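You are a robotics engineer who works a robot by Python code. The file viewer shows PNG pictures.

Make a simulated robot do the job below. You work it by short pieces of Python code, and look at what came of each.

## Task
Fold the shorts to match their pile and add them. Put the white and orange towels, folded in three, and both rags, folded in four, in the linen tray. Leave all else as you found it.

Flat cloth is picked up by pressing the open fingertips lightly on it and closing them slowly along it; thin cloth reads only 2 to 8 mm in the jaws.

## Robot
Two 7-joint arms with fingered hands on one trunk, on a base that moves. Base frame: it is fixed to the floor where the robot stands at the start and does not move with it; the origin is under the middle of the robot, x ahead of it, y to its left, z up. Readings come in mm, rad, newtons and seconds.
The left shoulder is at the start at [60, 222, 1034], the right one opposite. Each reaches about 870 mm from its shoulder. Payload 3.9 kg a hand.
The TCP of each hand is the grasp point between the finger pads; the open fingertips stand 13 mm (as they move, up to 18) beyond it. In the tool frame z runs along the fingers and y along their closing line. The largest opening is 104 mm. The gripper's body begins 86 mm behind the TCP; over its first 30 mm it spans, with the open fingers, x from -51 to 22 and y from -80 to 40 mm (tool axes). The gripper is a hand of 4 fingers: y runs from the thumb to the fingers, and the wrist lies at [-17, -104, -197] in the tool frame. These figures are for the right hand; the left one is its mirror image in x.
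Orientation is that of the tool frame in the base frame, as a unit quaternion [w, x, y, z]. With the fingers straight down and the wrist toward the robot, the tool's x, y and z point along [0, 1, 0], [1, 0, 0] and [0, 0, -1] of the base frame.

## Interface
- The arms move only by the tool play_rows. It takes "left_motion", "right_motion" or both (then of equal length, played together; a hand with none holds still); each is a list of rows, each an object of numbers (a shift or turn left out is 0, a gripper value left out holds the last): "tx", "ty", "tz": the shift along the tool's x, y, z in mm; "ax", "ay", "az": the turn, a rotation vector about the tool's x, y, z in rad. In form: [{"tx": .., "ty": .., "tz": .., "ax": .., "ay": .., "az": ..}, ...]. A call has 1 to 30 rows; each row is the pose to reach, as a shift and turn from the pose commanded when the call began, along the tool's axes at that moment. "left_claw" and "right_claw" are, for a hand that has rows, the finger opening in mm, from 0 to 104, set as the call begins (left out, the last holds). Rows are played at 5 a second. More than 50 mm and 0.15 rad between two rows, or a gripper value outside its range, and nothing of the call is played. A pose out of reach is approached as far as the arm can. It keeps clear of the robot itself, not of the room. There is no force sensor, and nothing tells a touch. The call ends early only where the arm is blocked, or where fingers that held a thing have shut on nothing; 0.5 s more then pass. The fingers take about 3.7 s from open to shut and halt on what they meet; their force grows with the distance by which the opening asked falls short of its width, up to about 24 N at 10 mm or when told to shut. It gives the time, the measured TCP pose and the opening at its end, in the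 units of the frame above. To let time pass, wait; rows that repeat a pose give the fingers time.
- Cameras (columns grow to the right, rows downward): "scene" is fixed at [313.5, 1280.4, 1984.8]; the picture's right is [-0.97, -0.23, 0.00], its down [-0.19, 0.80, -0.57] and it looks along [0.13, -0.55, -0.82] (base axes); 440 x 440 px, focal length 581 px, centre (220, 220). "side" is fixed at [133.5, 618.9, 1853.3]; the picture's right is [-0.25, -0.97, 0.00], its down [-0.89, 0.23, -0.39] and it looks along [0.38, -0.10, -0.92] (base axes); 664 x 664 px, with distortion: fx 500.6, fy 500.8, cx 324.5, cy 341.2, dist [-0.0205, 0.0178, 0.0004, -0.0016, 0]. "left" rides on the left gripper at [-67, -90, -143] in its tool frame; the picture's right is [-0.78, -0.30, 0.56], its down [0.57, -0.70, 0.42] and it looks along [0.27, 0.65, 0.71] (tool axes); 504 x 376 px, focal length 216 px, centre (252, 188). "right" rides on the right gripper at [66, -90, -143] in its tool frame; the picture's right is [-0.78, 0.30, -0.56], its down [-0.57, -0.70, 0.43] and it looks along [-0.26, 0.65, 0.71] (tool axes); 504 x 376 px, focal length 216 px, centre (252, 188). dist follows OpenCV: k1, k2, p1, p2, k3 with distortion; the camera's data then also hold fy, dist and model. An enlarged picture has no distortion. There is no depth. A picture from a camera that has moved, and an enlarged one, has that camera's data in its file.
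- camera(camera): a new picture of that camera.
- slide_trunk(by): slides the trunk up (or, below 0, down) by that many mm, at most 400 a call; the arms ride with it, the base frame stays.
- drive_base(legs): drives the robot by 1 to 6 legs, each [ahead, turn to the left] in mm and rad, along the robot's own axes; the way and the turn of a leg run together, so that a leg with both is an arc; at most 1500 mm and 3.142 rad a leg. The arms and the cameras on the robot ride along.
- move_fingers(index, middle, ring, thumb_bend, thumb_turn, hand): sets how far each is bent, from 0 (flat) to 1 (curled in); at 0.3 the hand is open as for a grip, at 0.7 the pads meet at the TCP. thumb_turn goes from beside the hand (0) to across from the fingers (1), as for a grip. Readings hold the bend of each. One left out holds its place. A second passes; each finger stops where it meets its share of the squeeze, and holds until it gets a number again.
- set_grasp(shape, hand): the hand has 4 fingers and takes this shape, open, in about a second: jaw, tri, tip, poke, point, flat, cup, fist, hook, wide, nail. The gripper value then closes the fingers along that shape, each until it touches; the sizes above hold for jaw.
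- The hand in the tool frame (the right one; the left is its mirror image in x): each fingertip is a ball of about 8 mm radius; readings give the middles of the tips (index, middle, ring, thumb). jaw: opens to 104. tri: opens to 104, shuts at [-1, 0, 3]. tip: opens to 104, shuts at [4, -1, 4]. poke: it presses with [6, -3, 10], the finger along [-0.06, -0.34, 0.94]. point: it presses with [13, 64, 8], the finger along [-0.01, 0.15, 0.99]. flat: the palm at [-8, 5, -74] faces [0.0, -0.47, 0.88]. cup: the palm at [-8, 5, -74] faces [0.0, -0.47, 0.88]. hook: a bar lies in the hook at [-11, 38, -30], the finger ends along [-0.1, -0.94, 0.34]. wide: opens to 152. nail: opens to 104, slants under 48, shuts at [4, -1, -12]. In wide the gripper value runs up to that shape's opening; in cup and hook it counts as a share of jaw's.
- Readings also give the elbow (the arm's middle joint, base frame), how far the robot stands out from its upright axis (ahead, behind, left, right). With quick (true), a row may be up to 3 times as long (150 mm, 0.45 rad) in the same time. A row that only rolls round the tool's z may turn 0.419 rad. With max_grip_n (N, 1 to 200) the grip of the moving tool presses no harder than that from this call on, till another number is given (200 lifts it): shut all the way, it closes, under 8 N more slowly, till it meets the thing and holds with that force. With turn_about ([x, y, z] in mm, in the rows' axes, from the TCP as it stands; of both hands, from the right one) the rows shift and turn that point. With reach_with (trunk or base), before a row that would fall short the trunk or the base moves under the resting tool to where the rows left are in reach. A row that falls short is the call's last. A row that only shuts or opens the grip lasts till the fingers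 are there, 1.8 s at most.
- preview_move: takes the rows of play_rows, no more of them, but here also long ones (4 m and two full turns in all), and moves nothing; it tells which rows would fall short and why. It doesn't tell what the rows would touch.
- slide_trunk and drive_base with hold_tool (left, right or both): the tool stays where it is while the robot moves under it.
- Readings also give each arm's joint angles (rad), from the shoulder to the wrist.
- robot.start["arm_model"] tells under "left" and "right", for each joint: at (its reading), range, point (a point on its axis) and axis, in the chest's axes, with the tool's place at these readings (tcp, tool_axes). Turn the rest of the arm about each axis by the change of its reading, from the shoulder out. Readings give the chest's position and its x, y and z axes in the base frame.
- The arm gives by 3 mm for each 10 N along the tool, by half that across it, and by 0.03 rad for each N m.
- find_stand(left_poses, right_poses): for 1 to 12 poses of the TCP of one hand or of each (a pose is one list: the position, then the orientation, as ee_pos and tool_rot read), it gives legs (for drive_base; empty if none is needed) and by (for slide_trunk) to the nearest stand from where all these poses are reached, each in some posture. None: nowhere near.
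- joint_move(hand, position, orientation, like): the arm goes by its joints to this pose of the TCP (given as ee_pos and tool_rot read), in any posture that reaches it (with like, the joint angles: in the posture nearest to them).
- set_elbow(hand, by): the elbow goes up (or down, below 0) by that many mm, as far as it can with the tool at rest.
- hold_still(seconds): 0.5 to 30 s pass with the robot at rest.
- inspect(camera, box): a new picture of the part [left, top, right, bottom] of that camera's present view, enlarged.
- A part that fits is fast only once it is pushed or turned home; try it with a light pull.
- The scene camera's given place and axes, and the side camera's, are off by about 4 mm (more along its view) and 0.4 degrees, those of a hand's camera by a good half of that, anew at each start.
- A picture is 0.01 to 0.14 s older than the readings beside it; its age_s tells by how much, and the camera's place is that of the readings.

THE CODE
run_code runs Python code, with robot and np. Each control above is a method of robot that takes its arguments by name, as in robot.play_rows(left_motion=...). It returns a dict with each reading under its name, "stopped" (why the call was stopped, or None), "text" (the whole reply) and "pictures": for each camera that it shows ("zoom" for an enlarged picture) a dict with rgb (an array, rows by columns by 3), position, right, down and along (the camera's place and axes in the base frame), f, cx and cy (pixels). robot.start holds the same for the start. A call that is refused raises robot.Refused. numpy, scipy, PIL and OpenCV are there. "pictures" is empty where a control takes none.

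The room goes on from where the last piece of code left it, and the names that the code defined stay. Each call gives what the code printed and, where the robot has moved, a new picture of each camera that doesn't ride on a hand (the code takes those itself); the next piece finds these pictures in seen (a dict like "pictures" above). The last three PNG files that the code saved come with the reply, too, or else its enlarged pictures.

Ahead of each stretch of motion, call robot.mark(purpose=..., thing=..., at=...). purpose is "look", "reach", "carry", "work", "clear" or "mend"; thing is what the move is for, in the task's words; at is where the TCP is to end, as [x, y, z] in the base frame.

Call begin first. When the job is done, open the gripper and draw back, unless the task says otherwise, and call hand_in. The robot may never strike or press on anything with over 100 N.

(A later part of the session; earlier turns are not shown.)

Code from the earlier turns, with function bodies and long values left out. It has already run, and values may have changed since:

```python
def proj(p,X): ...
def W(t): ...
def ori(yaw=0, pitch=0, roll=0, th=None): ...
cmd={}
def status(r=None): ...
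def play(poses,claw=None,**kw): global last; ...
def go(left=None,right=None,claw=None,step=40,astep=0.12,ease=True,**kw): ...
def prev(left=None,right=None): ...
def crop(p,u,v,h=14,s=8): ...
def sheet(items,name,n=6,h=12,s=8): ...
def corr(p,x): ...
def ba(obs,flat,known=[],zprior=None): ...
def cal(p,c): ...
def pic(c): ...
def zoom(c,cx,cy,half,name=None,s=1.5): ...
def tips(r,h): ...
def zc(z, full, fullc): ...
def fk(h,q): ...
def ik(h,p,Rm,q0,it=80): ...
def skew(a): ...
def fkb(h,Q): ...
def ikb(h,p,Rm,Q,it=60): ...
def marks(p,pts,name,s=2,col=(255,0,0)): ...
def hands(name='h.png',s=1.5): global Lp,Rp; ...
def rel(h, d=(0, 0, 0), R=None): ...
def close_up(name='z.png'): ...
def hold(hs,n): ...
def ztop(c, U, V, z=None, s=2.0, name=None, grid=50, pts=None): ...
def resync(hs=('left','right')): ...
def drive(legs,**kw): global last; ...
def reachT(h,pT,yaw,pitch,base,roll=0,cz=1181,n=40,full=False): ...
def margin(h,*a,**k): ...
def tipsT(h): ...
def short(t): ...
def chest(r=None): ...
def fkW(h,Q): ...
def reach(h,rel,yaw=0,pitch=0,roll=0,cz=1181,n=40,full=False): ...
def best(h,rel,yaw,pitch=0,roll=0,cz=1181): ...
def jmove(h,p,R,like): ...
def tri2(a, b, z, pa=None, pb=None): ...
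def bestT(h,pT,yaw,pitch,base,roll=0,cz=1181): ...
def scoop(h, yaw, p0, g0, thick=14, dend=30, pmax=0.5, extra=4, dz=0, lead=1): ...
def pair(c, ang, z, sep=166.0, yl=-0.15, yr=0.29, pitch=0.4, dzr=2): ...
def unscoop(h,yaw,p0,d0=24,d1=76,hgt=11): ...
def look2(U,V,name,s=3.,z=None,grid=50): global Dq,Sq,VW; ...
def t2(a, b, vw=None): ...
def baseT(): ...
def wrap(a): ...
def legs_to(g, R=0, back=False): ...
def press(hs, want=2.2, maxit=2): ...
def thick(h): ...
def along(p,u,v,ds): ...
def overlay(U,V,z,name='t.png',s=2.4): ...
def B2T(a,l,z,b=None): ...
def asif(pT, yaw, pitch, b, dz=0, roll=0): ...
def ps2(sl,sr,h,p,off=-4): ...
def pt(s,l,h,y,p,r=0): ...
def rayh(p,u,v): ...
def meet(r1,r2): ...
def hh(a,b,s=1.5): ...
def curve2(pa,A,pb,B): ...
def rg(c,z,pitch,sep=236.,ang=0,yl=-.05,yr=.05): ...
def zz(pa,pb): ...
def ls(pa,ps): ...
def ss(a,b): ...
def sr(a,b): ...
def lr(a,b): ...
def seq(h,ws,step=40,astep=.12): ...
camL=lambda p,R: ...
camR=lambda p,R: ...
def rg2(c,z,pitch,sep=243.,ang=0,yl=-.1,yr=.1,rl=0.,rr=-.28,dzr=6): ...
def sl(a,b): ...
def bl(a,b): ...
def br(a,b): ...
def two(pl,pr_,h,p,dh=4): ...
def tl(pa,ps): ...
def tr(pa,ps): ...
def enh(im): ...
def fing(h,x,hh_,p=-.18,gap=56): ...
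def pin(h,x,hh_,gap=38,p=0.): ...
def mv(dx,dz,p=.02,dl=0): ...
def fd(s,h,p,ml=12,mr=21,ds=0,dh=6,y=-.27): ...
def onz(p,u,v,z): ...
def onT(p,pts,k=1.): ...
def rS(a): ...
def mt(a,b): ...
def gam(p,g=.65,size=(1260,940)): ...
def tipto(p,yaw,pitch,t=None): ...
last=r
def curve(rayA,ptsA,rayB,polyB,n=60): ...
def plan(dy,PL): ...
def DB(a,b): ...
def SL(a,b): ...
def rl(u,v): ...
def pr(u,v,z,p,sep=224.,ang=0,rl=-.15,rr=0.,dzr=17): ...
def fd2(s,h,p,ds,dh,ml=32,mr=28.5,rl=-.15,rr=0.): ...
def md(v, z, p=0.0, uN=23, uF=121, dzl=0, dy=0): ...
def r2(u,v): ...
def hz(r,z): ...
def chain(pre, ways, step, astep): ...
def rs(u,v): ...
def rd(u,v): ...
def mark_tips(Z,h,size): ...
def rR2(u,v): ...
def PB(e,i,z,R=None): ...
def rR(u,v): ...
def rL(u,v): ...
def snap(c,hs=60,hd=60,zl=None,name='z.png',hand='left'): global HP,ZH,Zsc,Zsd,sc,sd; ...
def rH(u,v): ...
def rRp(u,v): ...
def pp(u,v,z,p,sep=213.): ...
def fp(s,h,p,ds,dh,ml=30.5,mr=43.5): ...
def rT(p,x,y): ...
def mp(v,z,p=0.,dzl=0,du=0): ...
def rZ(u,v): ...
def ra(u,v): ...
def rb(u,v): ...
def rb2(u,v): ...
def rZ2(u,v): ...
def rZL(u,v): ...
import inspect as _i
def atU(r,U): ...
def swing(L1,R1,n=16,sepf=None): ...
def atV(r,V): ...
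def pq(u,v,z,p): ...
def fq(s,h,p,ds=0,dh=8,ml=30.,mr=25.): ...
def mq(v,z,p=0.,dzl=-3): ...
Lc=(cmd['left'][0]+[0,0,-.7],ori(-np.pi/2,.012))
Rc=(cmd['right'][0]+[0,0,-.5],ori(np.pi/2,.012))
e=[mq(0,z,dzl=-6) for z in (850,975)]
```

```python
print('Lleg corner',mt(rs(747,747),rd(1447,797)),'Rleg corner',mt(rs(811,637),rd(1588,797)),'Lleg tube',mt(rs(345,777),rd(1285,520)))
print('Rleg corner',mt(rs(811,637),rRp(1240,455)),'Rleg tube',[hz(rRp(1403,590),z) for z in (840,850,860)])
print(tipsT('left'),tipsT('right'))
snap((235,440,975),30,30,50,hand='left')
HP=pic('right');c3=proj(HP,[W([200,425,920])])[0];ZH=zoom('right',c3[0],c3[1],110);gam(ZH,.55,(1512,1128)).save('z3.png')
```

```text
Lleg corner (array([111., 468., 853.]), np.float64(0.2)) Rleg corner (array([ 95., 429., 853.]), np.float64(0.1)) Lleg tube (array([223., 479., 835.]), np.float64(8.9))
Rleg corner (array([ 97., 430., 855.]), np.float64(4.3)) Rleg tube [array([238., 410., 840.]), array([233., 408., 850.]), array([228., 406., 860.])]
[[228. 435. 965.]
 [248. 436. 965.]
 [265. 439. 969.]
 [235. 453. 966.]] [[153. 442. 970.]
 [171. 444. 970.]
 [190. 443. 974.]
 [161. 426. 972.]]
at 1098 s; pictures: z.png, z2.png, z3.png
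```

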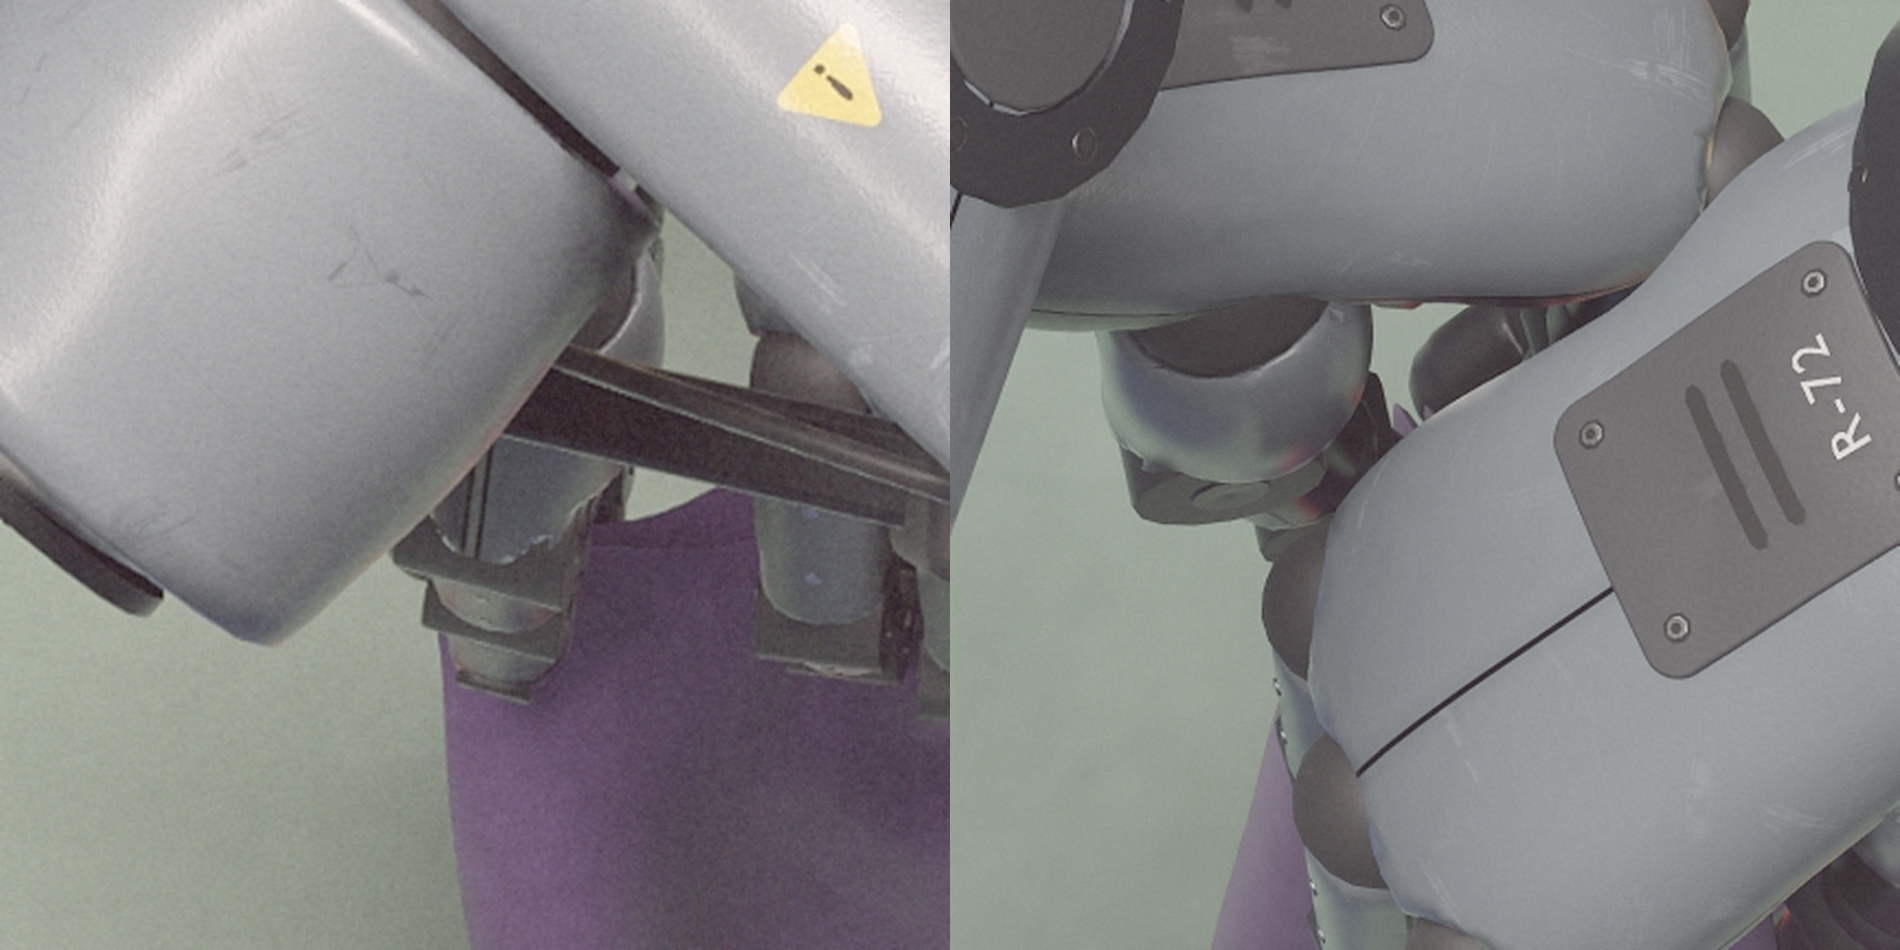

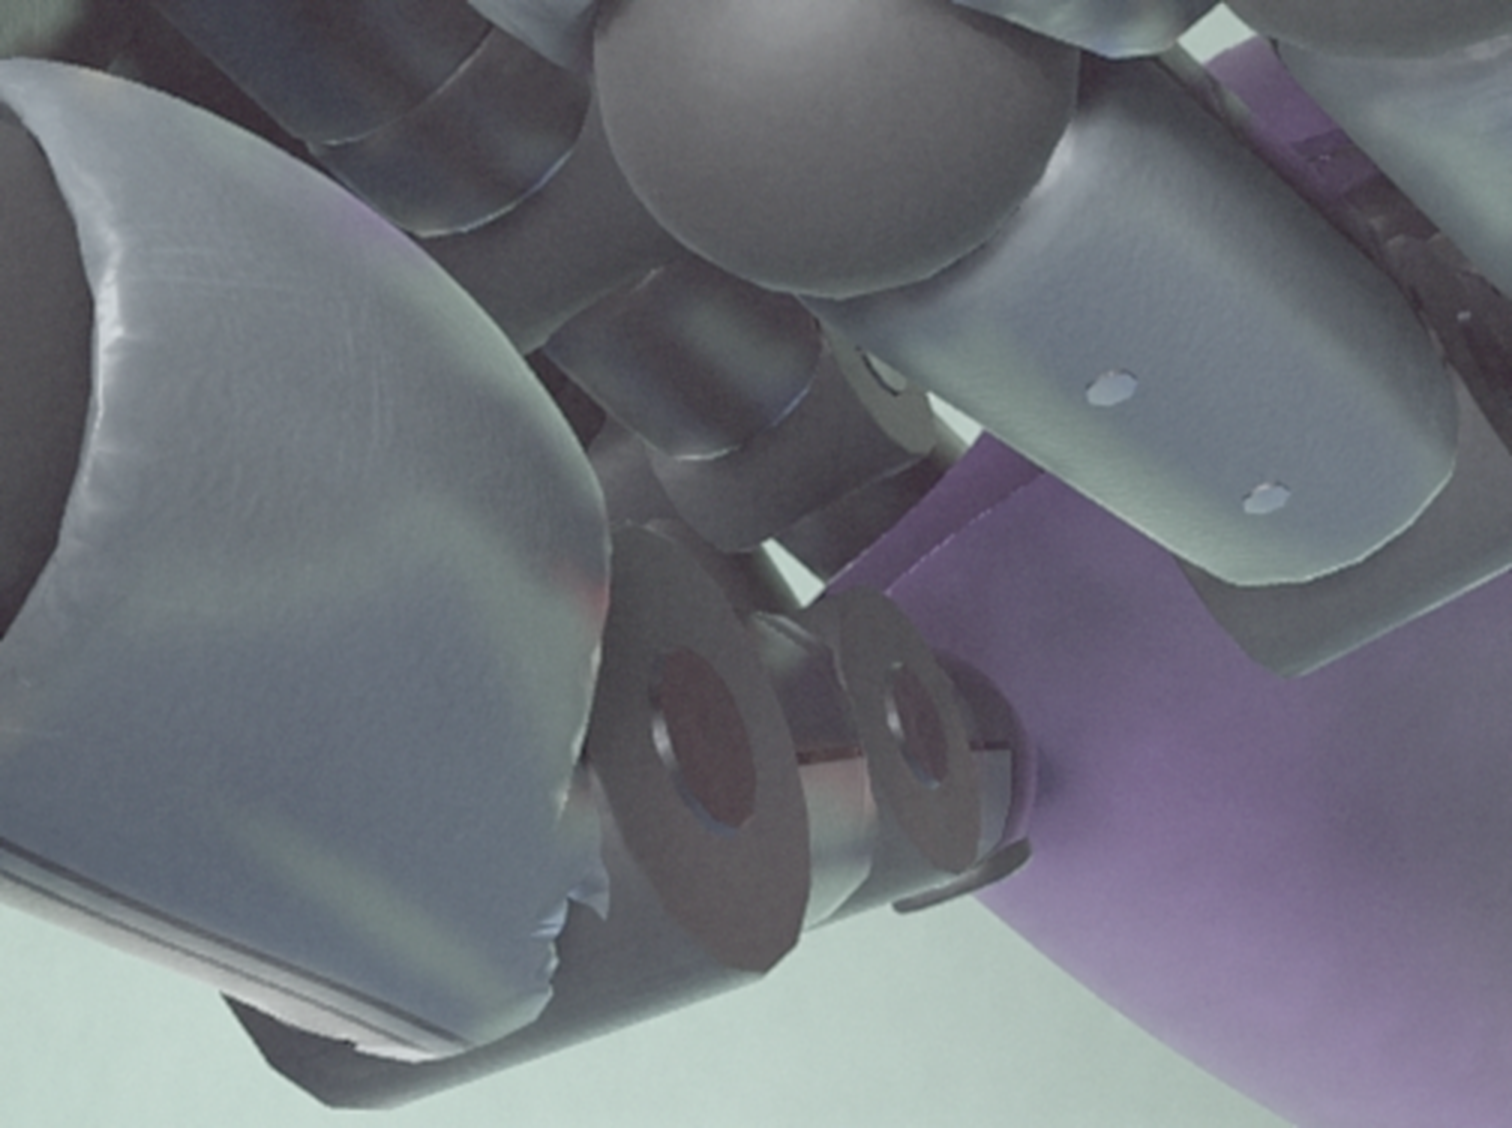

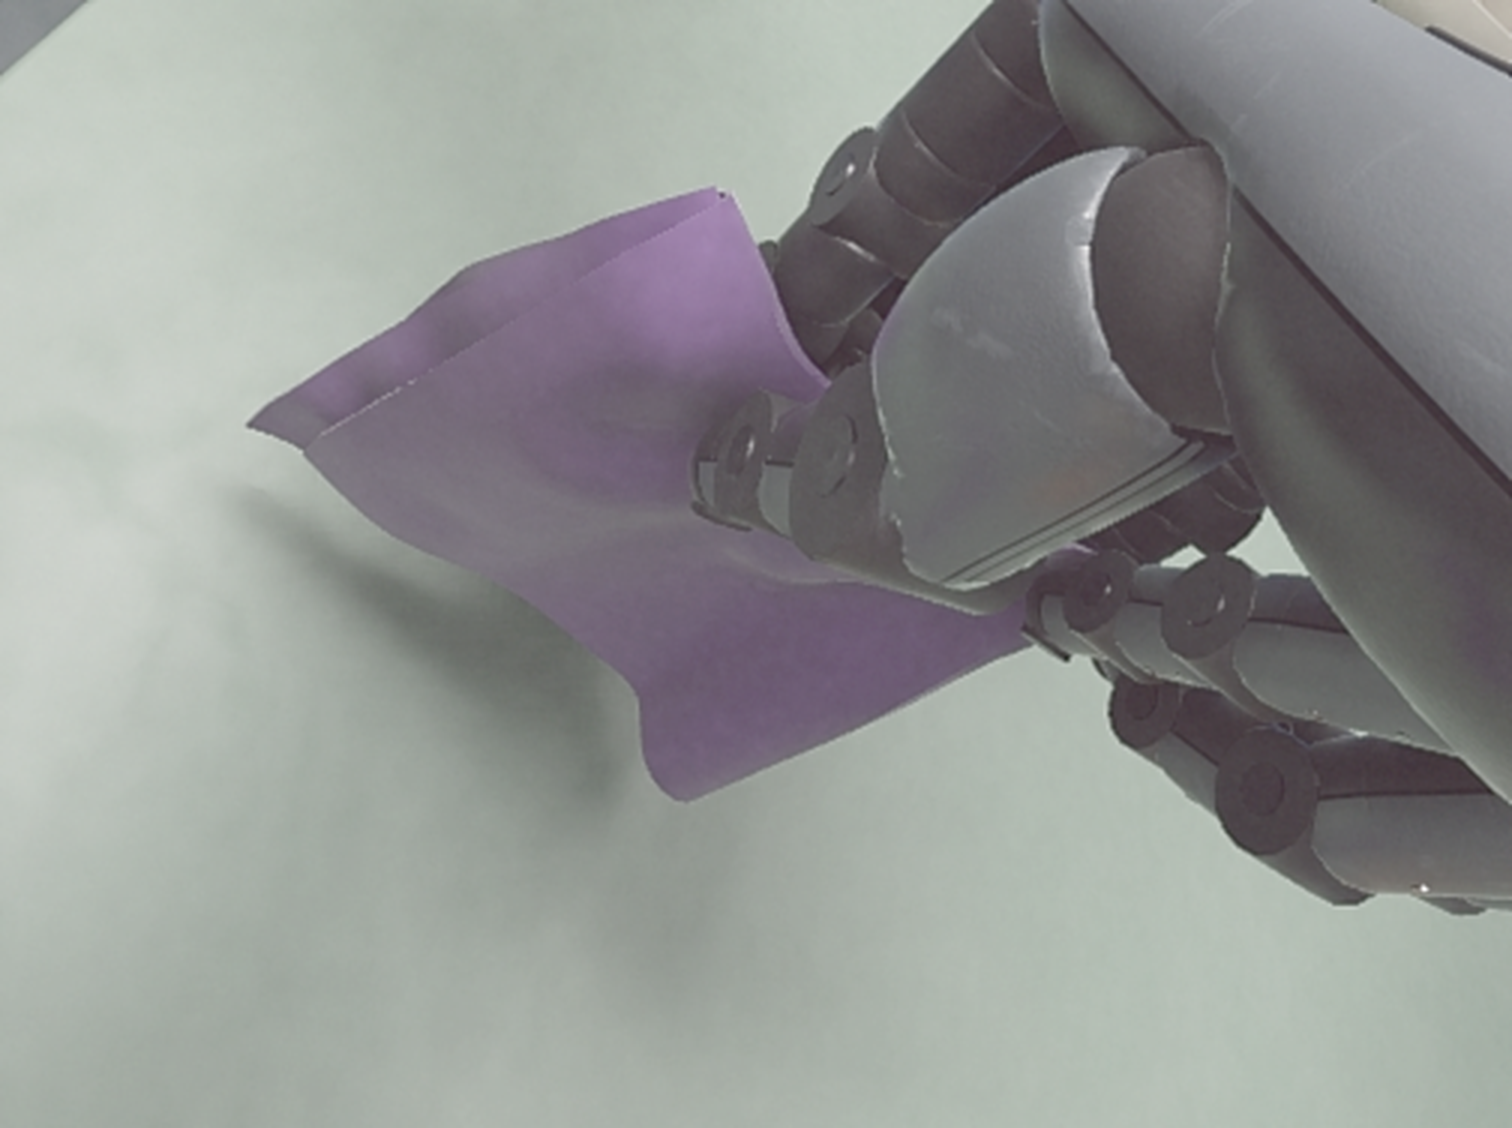

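```python
L0=cmd['left']
pre={'left':[L0,L0,(L0[0]+[0,0,1],L0[1])]}
ways={'left':[(W([256,441,978]),ori(-np.pi/2,0)),(W([285,455,1000]),ori(-1.55,0)),(W([290,520,1010]),ori(-1.4,.03)),(W([255,585,1010]),ori(-1.1,.05))]}
S=chain(pre,ways,22,.1)
s_=short(prev(S['left'],None));print(s_)
if s_.startswith('every'):
    robot.mark(purpose='clear',thing='purple rag',at=[float(x) for x in S['left'][-1][0]])
    play(S,claw=dict(left=28))
    status();print(thick('right'))
    snap((185,438,920),60,70)
    hands('h.png',1.9)
```

```text
every row is in reach
left T [ 256.1  584.8 1009.7] err [ 1.1 -0.  -0.3] rot err 0.004 gap 28.8 elb [-119.  791. 1159.] q [ 1.07  1.01 -0.77  1.39  1.76 -1.19 -0.61]
right T [160.5 439.2 973.4] err [ 1.6 -0.5 -1.6] rot err 0.004 gap 0.0 elb [ -58.   73. 1191.] q [ 1.4   0.67 -1.23  1.51  1.86 -1.01 -0.57]
base [-423.  381.] -0.004 chest z 1185.8 t 1101.6 stopped None
[3.1 6.7]
at 1103 s; pictures: scene, side, z.png, h.png
```

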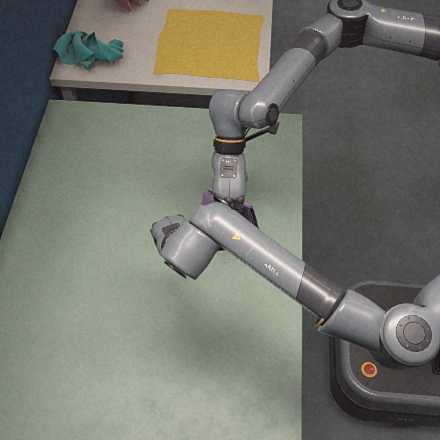

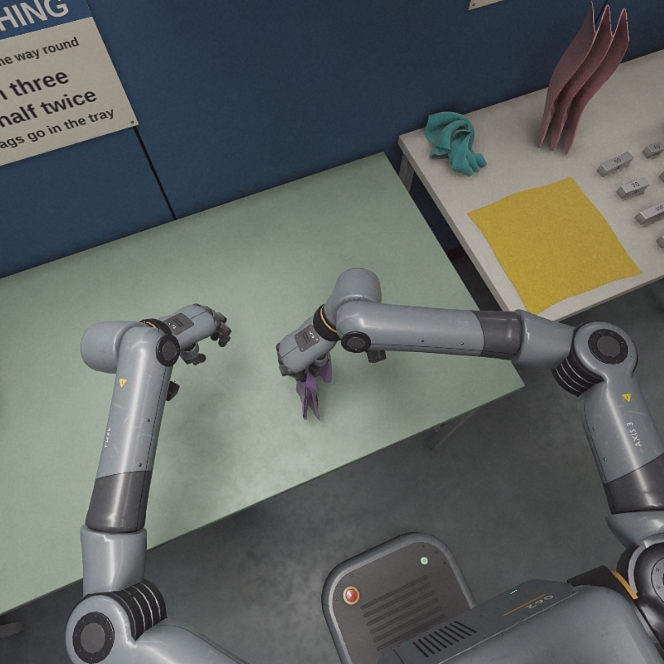

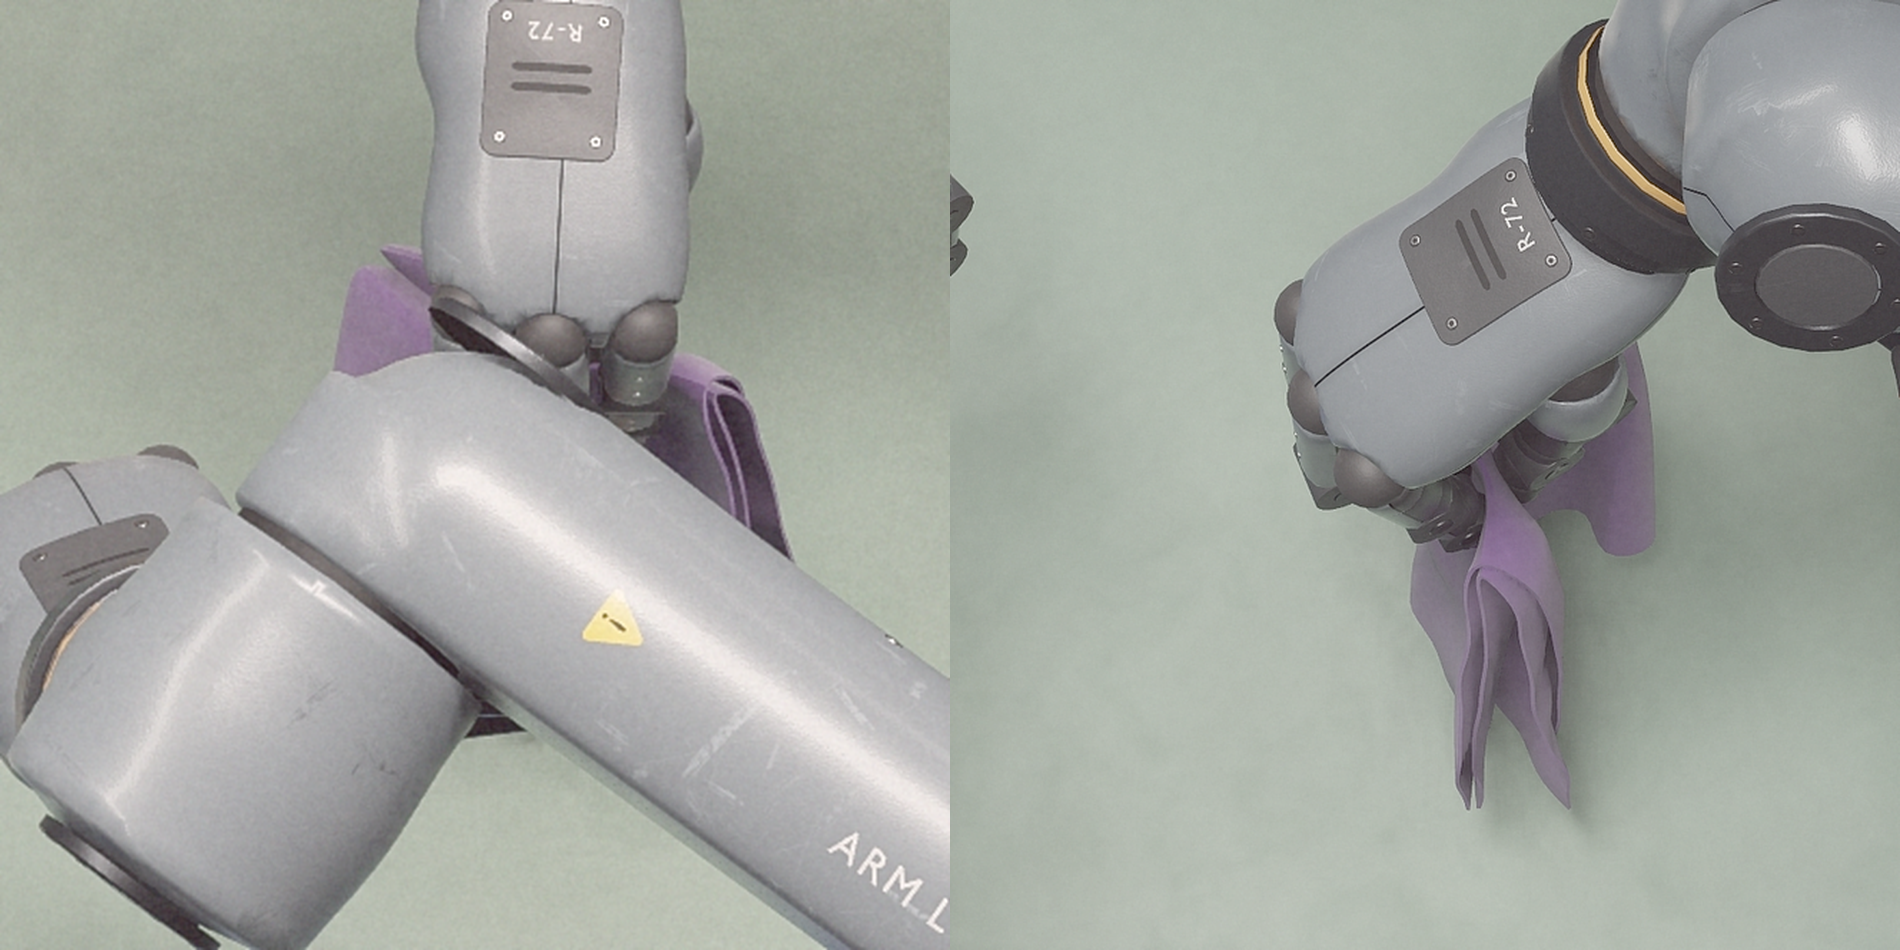

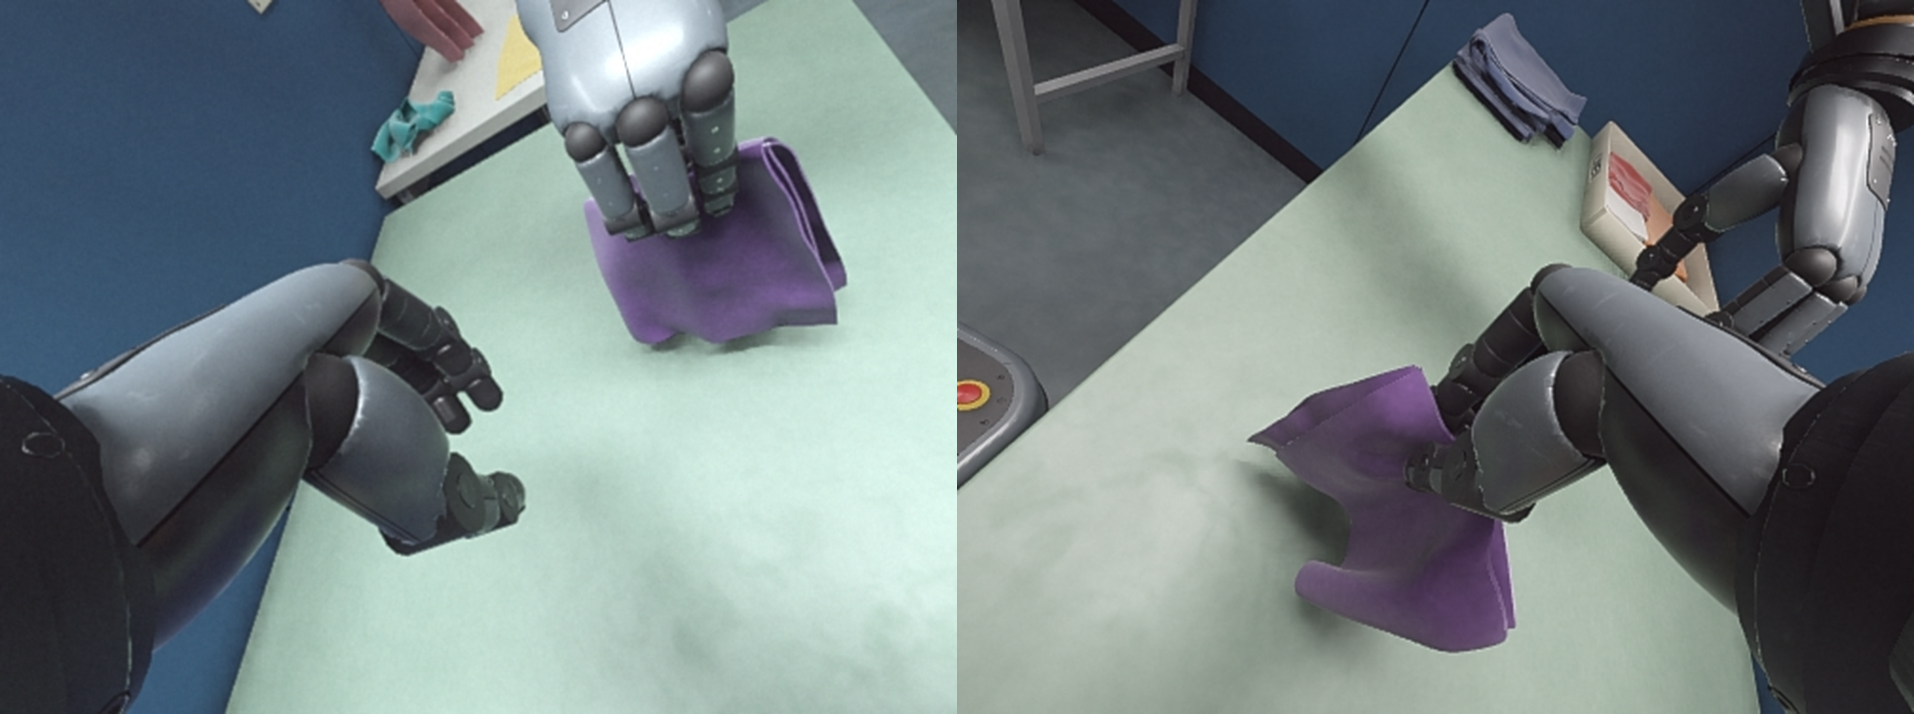

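```python
HP=pic('right');c3=proj(HP,[W([175,405,920])])[0];ZHr=zoom('right',c3[0],c3[1],110);gam(ZHr,.55,(1512,1128)).save('z3.png')
HP=pic('left');c3=proj(HP,[W([170,425,920])])[0];ZHl=zoom('left',c3[0],c3[1],90);gam(ZHl,.55,(1512,1128)).save('z2.png')
print('Rleg tube end',mt(rd(1630,553),rRp(1300,582)),'ridge tube end',mt(rs(385,247),rRp(1515,628)),mt(rs(365,268),rRp(1500,640)))
print('Lleg corner',mt(rd(1470,808),rL(836,322)),'Rleg corner',mt(rd(1570,808),rL(846,285)),mt(rd(1570,808),rRp(1248,441)))
print('near apex',mt(rs(718,378),rd(1478,568)))
```

```text
Rleg tube end (array([165., 386., 849.]), np.float64(5.7)) ridge tube end (array([221., 387., 973.]), np.float64(0.4)) (array([228., 384., 958.]), np.float64(0.1))
Lleg corner (array([105., 464., 848.]), np.float64(2.9)) Rleg corner (array([ 94., 436., 846.]), np.float64(3.6)) (array([ 95., 437., 859.]), np.float64(5.9))
near apex (array([ 127.,  446., 1003.]), np.float64(0.4))
at 1103 s; pictures: z3.png, z2.png
```

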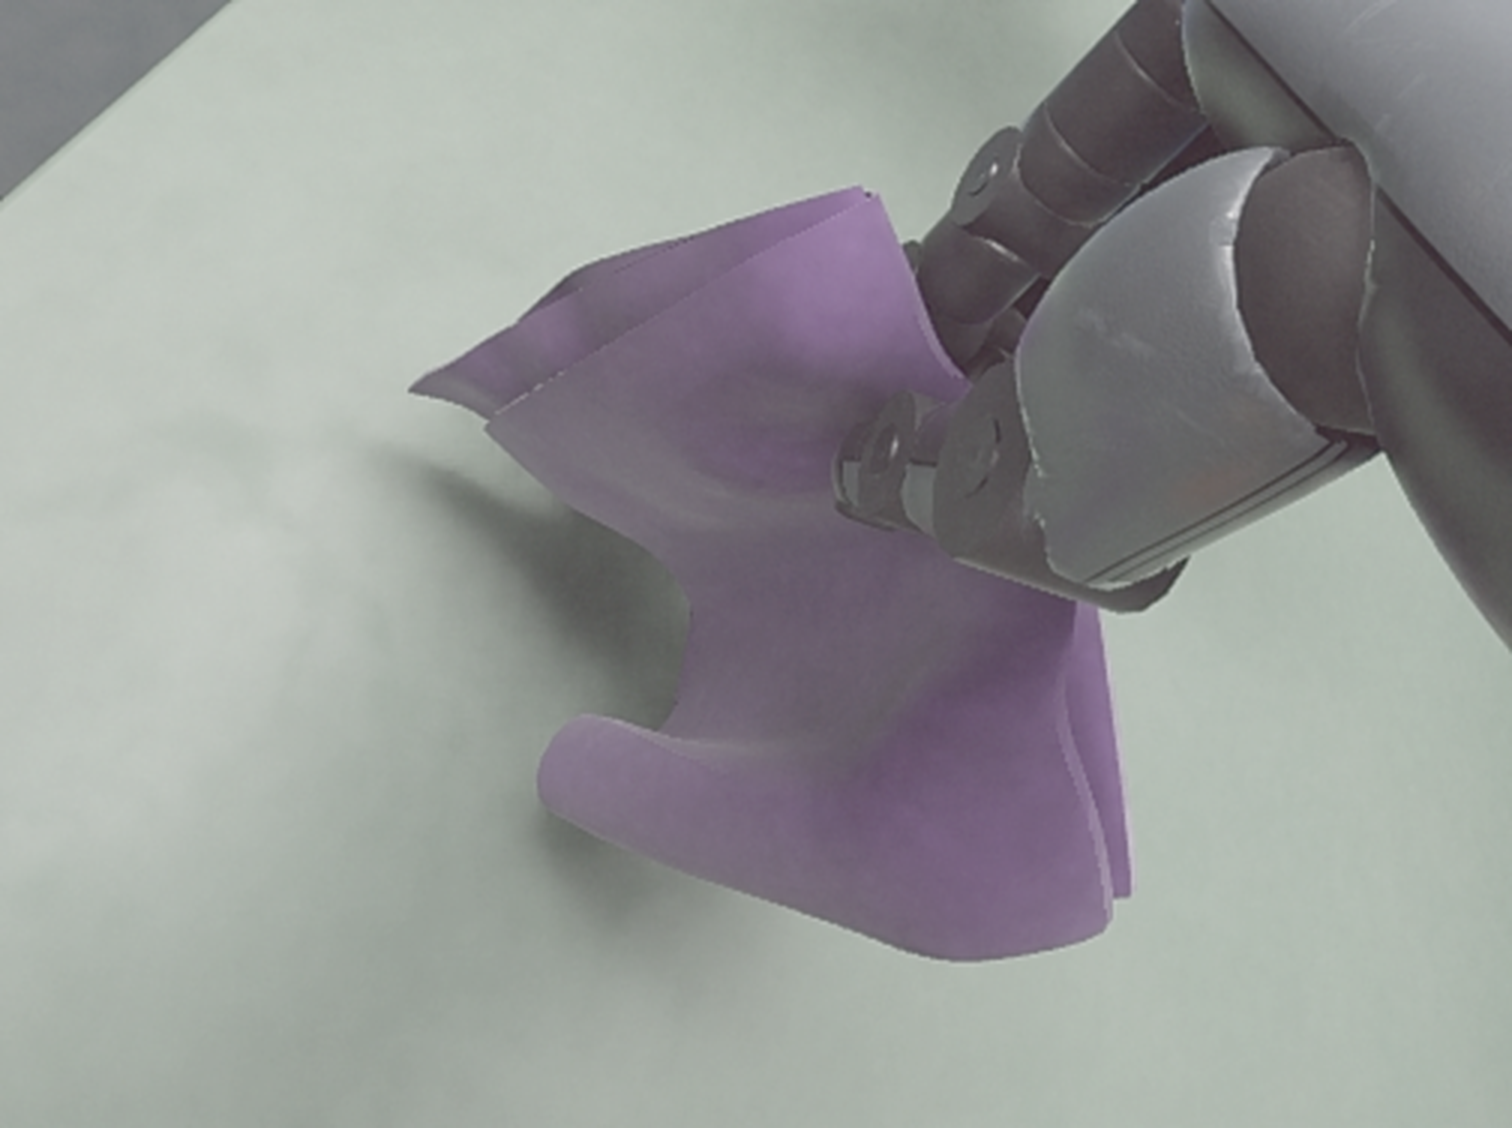

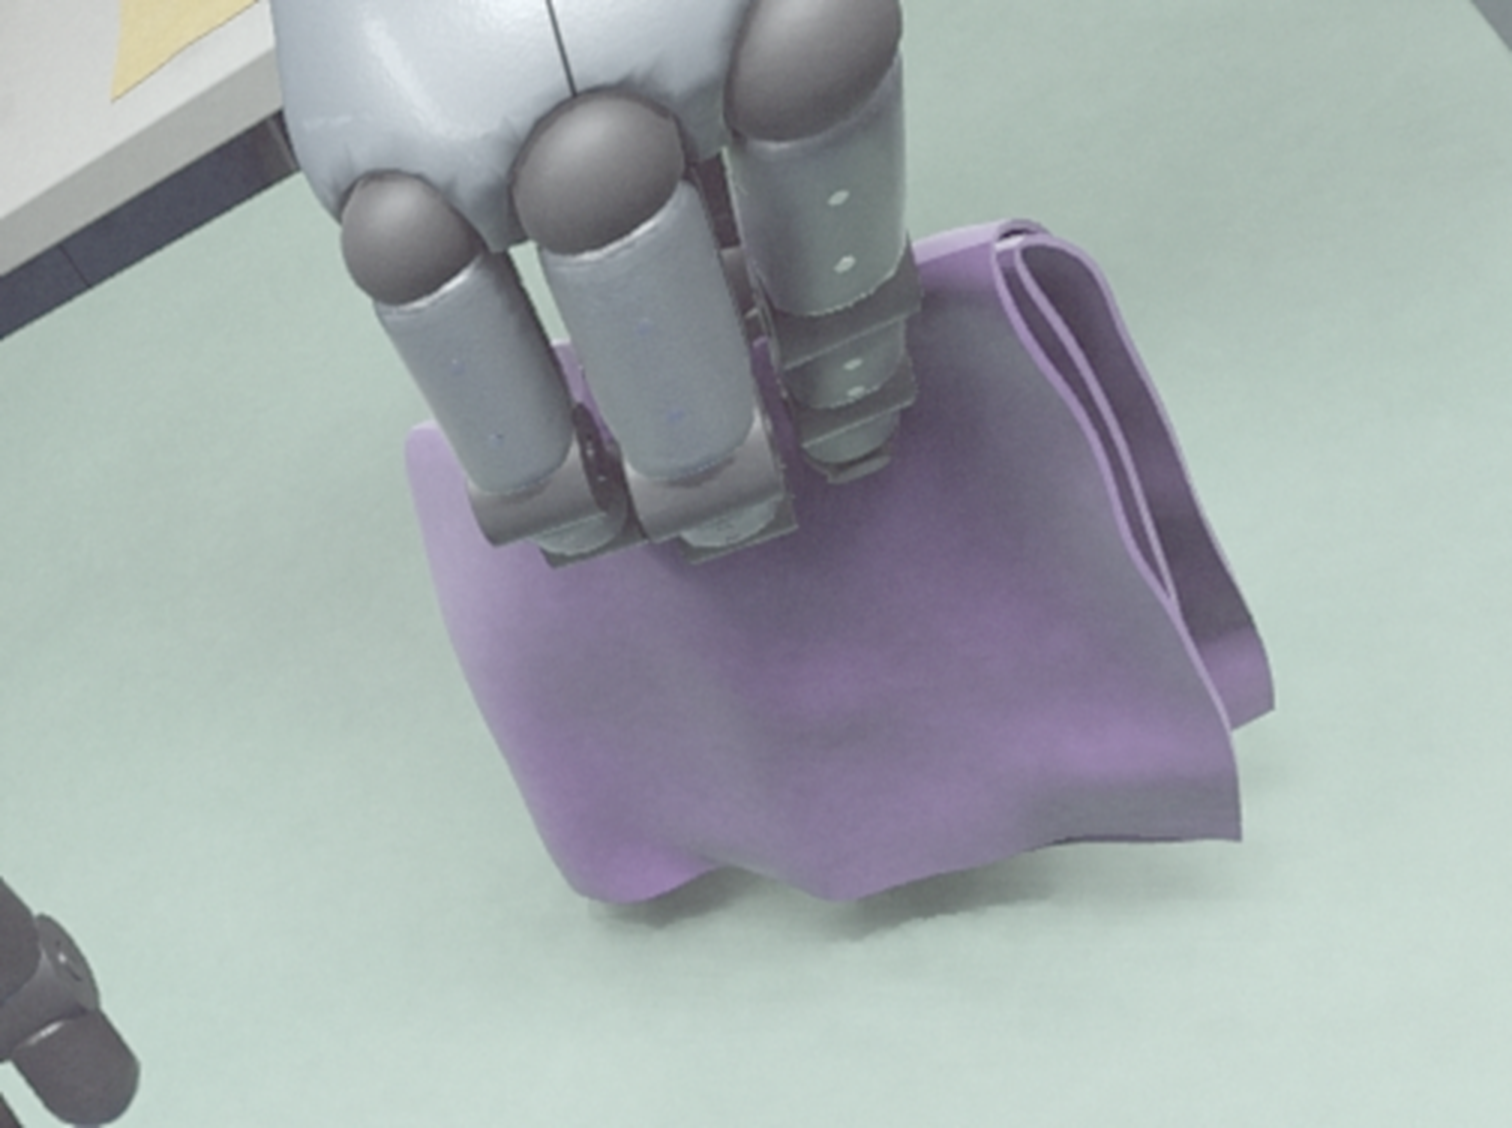

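```python
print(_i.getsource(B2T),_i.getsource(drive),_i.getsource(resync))
print(last['stands out'],last['chest position'])
pR=B2T(520,-130,1110);pL=B2T(480,230,1000);print(pR,pL)
Rw=[(W([156,425,1030]),ori(1.35,.01)),(W([140,370,1085]),ori(.85,.03)),(W([118,300,1108]),ori(.35,.04)),(W(pR),ori(0,.05))]
Lw=[(W([205,615,1008]),ori(-.85,.04)),(W([150,622,1005]),ori(-.6,.03)),(W([100,618,1002]),ori(-.35,.01)),(W(pL),ori(-.15,0))]
print(short(prev(Lw,Rw)))
```

```text
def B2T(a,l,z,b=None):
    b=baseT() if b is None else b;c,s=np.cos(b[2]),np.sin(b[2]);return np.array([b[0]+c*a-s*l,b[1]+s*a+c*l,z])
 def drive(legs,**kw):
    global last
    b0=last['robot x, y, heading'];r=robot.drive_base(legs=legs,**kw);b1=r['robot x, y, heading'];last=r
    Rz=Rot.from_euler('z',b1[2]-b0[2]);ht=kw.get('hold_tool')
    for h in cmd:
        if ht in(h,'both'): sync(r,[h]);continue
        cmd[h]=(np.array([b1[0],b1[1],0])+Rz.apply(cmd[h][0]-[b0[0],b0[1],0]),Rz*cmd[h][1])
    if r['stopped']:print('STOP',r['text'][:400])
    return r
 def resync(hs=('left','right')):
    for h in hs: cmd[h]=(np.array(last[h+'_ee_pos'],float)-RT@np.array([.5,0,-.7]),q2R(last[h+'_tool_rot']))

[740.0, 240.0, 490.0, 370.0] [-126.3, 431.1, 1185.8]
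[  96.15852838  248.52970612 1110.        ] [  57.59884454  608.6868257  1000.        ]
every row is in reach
at 1103 s; pictures: scene, side
```

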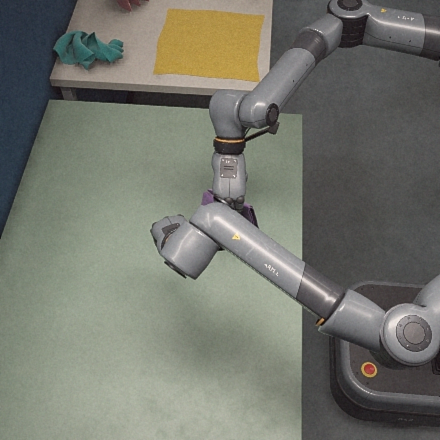

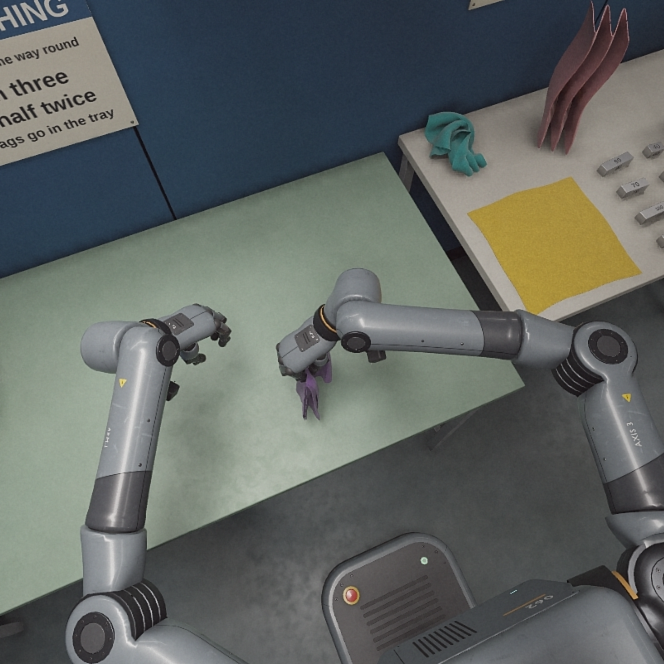

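```python
robot.mark(purpose='carry',thing='purple rag',at=[float(x) for x in W([585,1410,876])])
go(left=Lw,right=Rw,step=28,astep=.1)
status();print(thick('right'),last['stands out'])
snap((100,250,1050),60,75)
hands('h.png',1.9)
```

```text
left T [  58.4  608.2 1000. ] err [ 0.9 -0.4  0. ] rot err 0.005 gap 28.8 elb [-294.  886. 1219.] q [ 0.37  1.68 -0.46  2.51  1.   -1.03  1.06]
right T [  97.2  247.4 1110.1] err [ 1.2 -0.9  0.1] rot err 0.003 gap 0.0 elb [-193.  -75. 1296.] q [ 1.64  1.45 -1.36  2.4   1.19 -1.28  1.42]
base [-423.  381.] -0.004 chest z 1184.6 t 1106.8 stopped None
[4.1 5.4] [560.0, 240.0, 580.0, 520.0]
at 1109 s; pictures: scene, side, z.png, h.png
```

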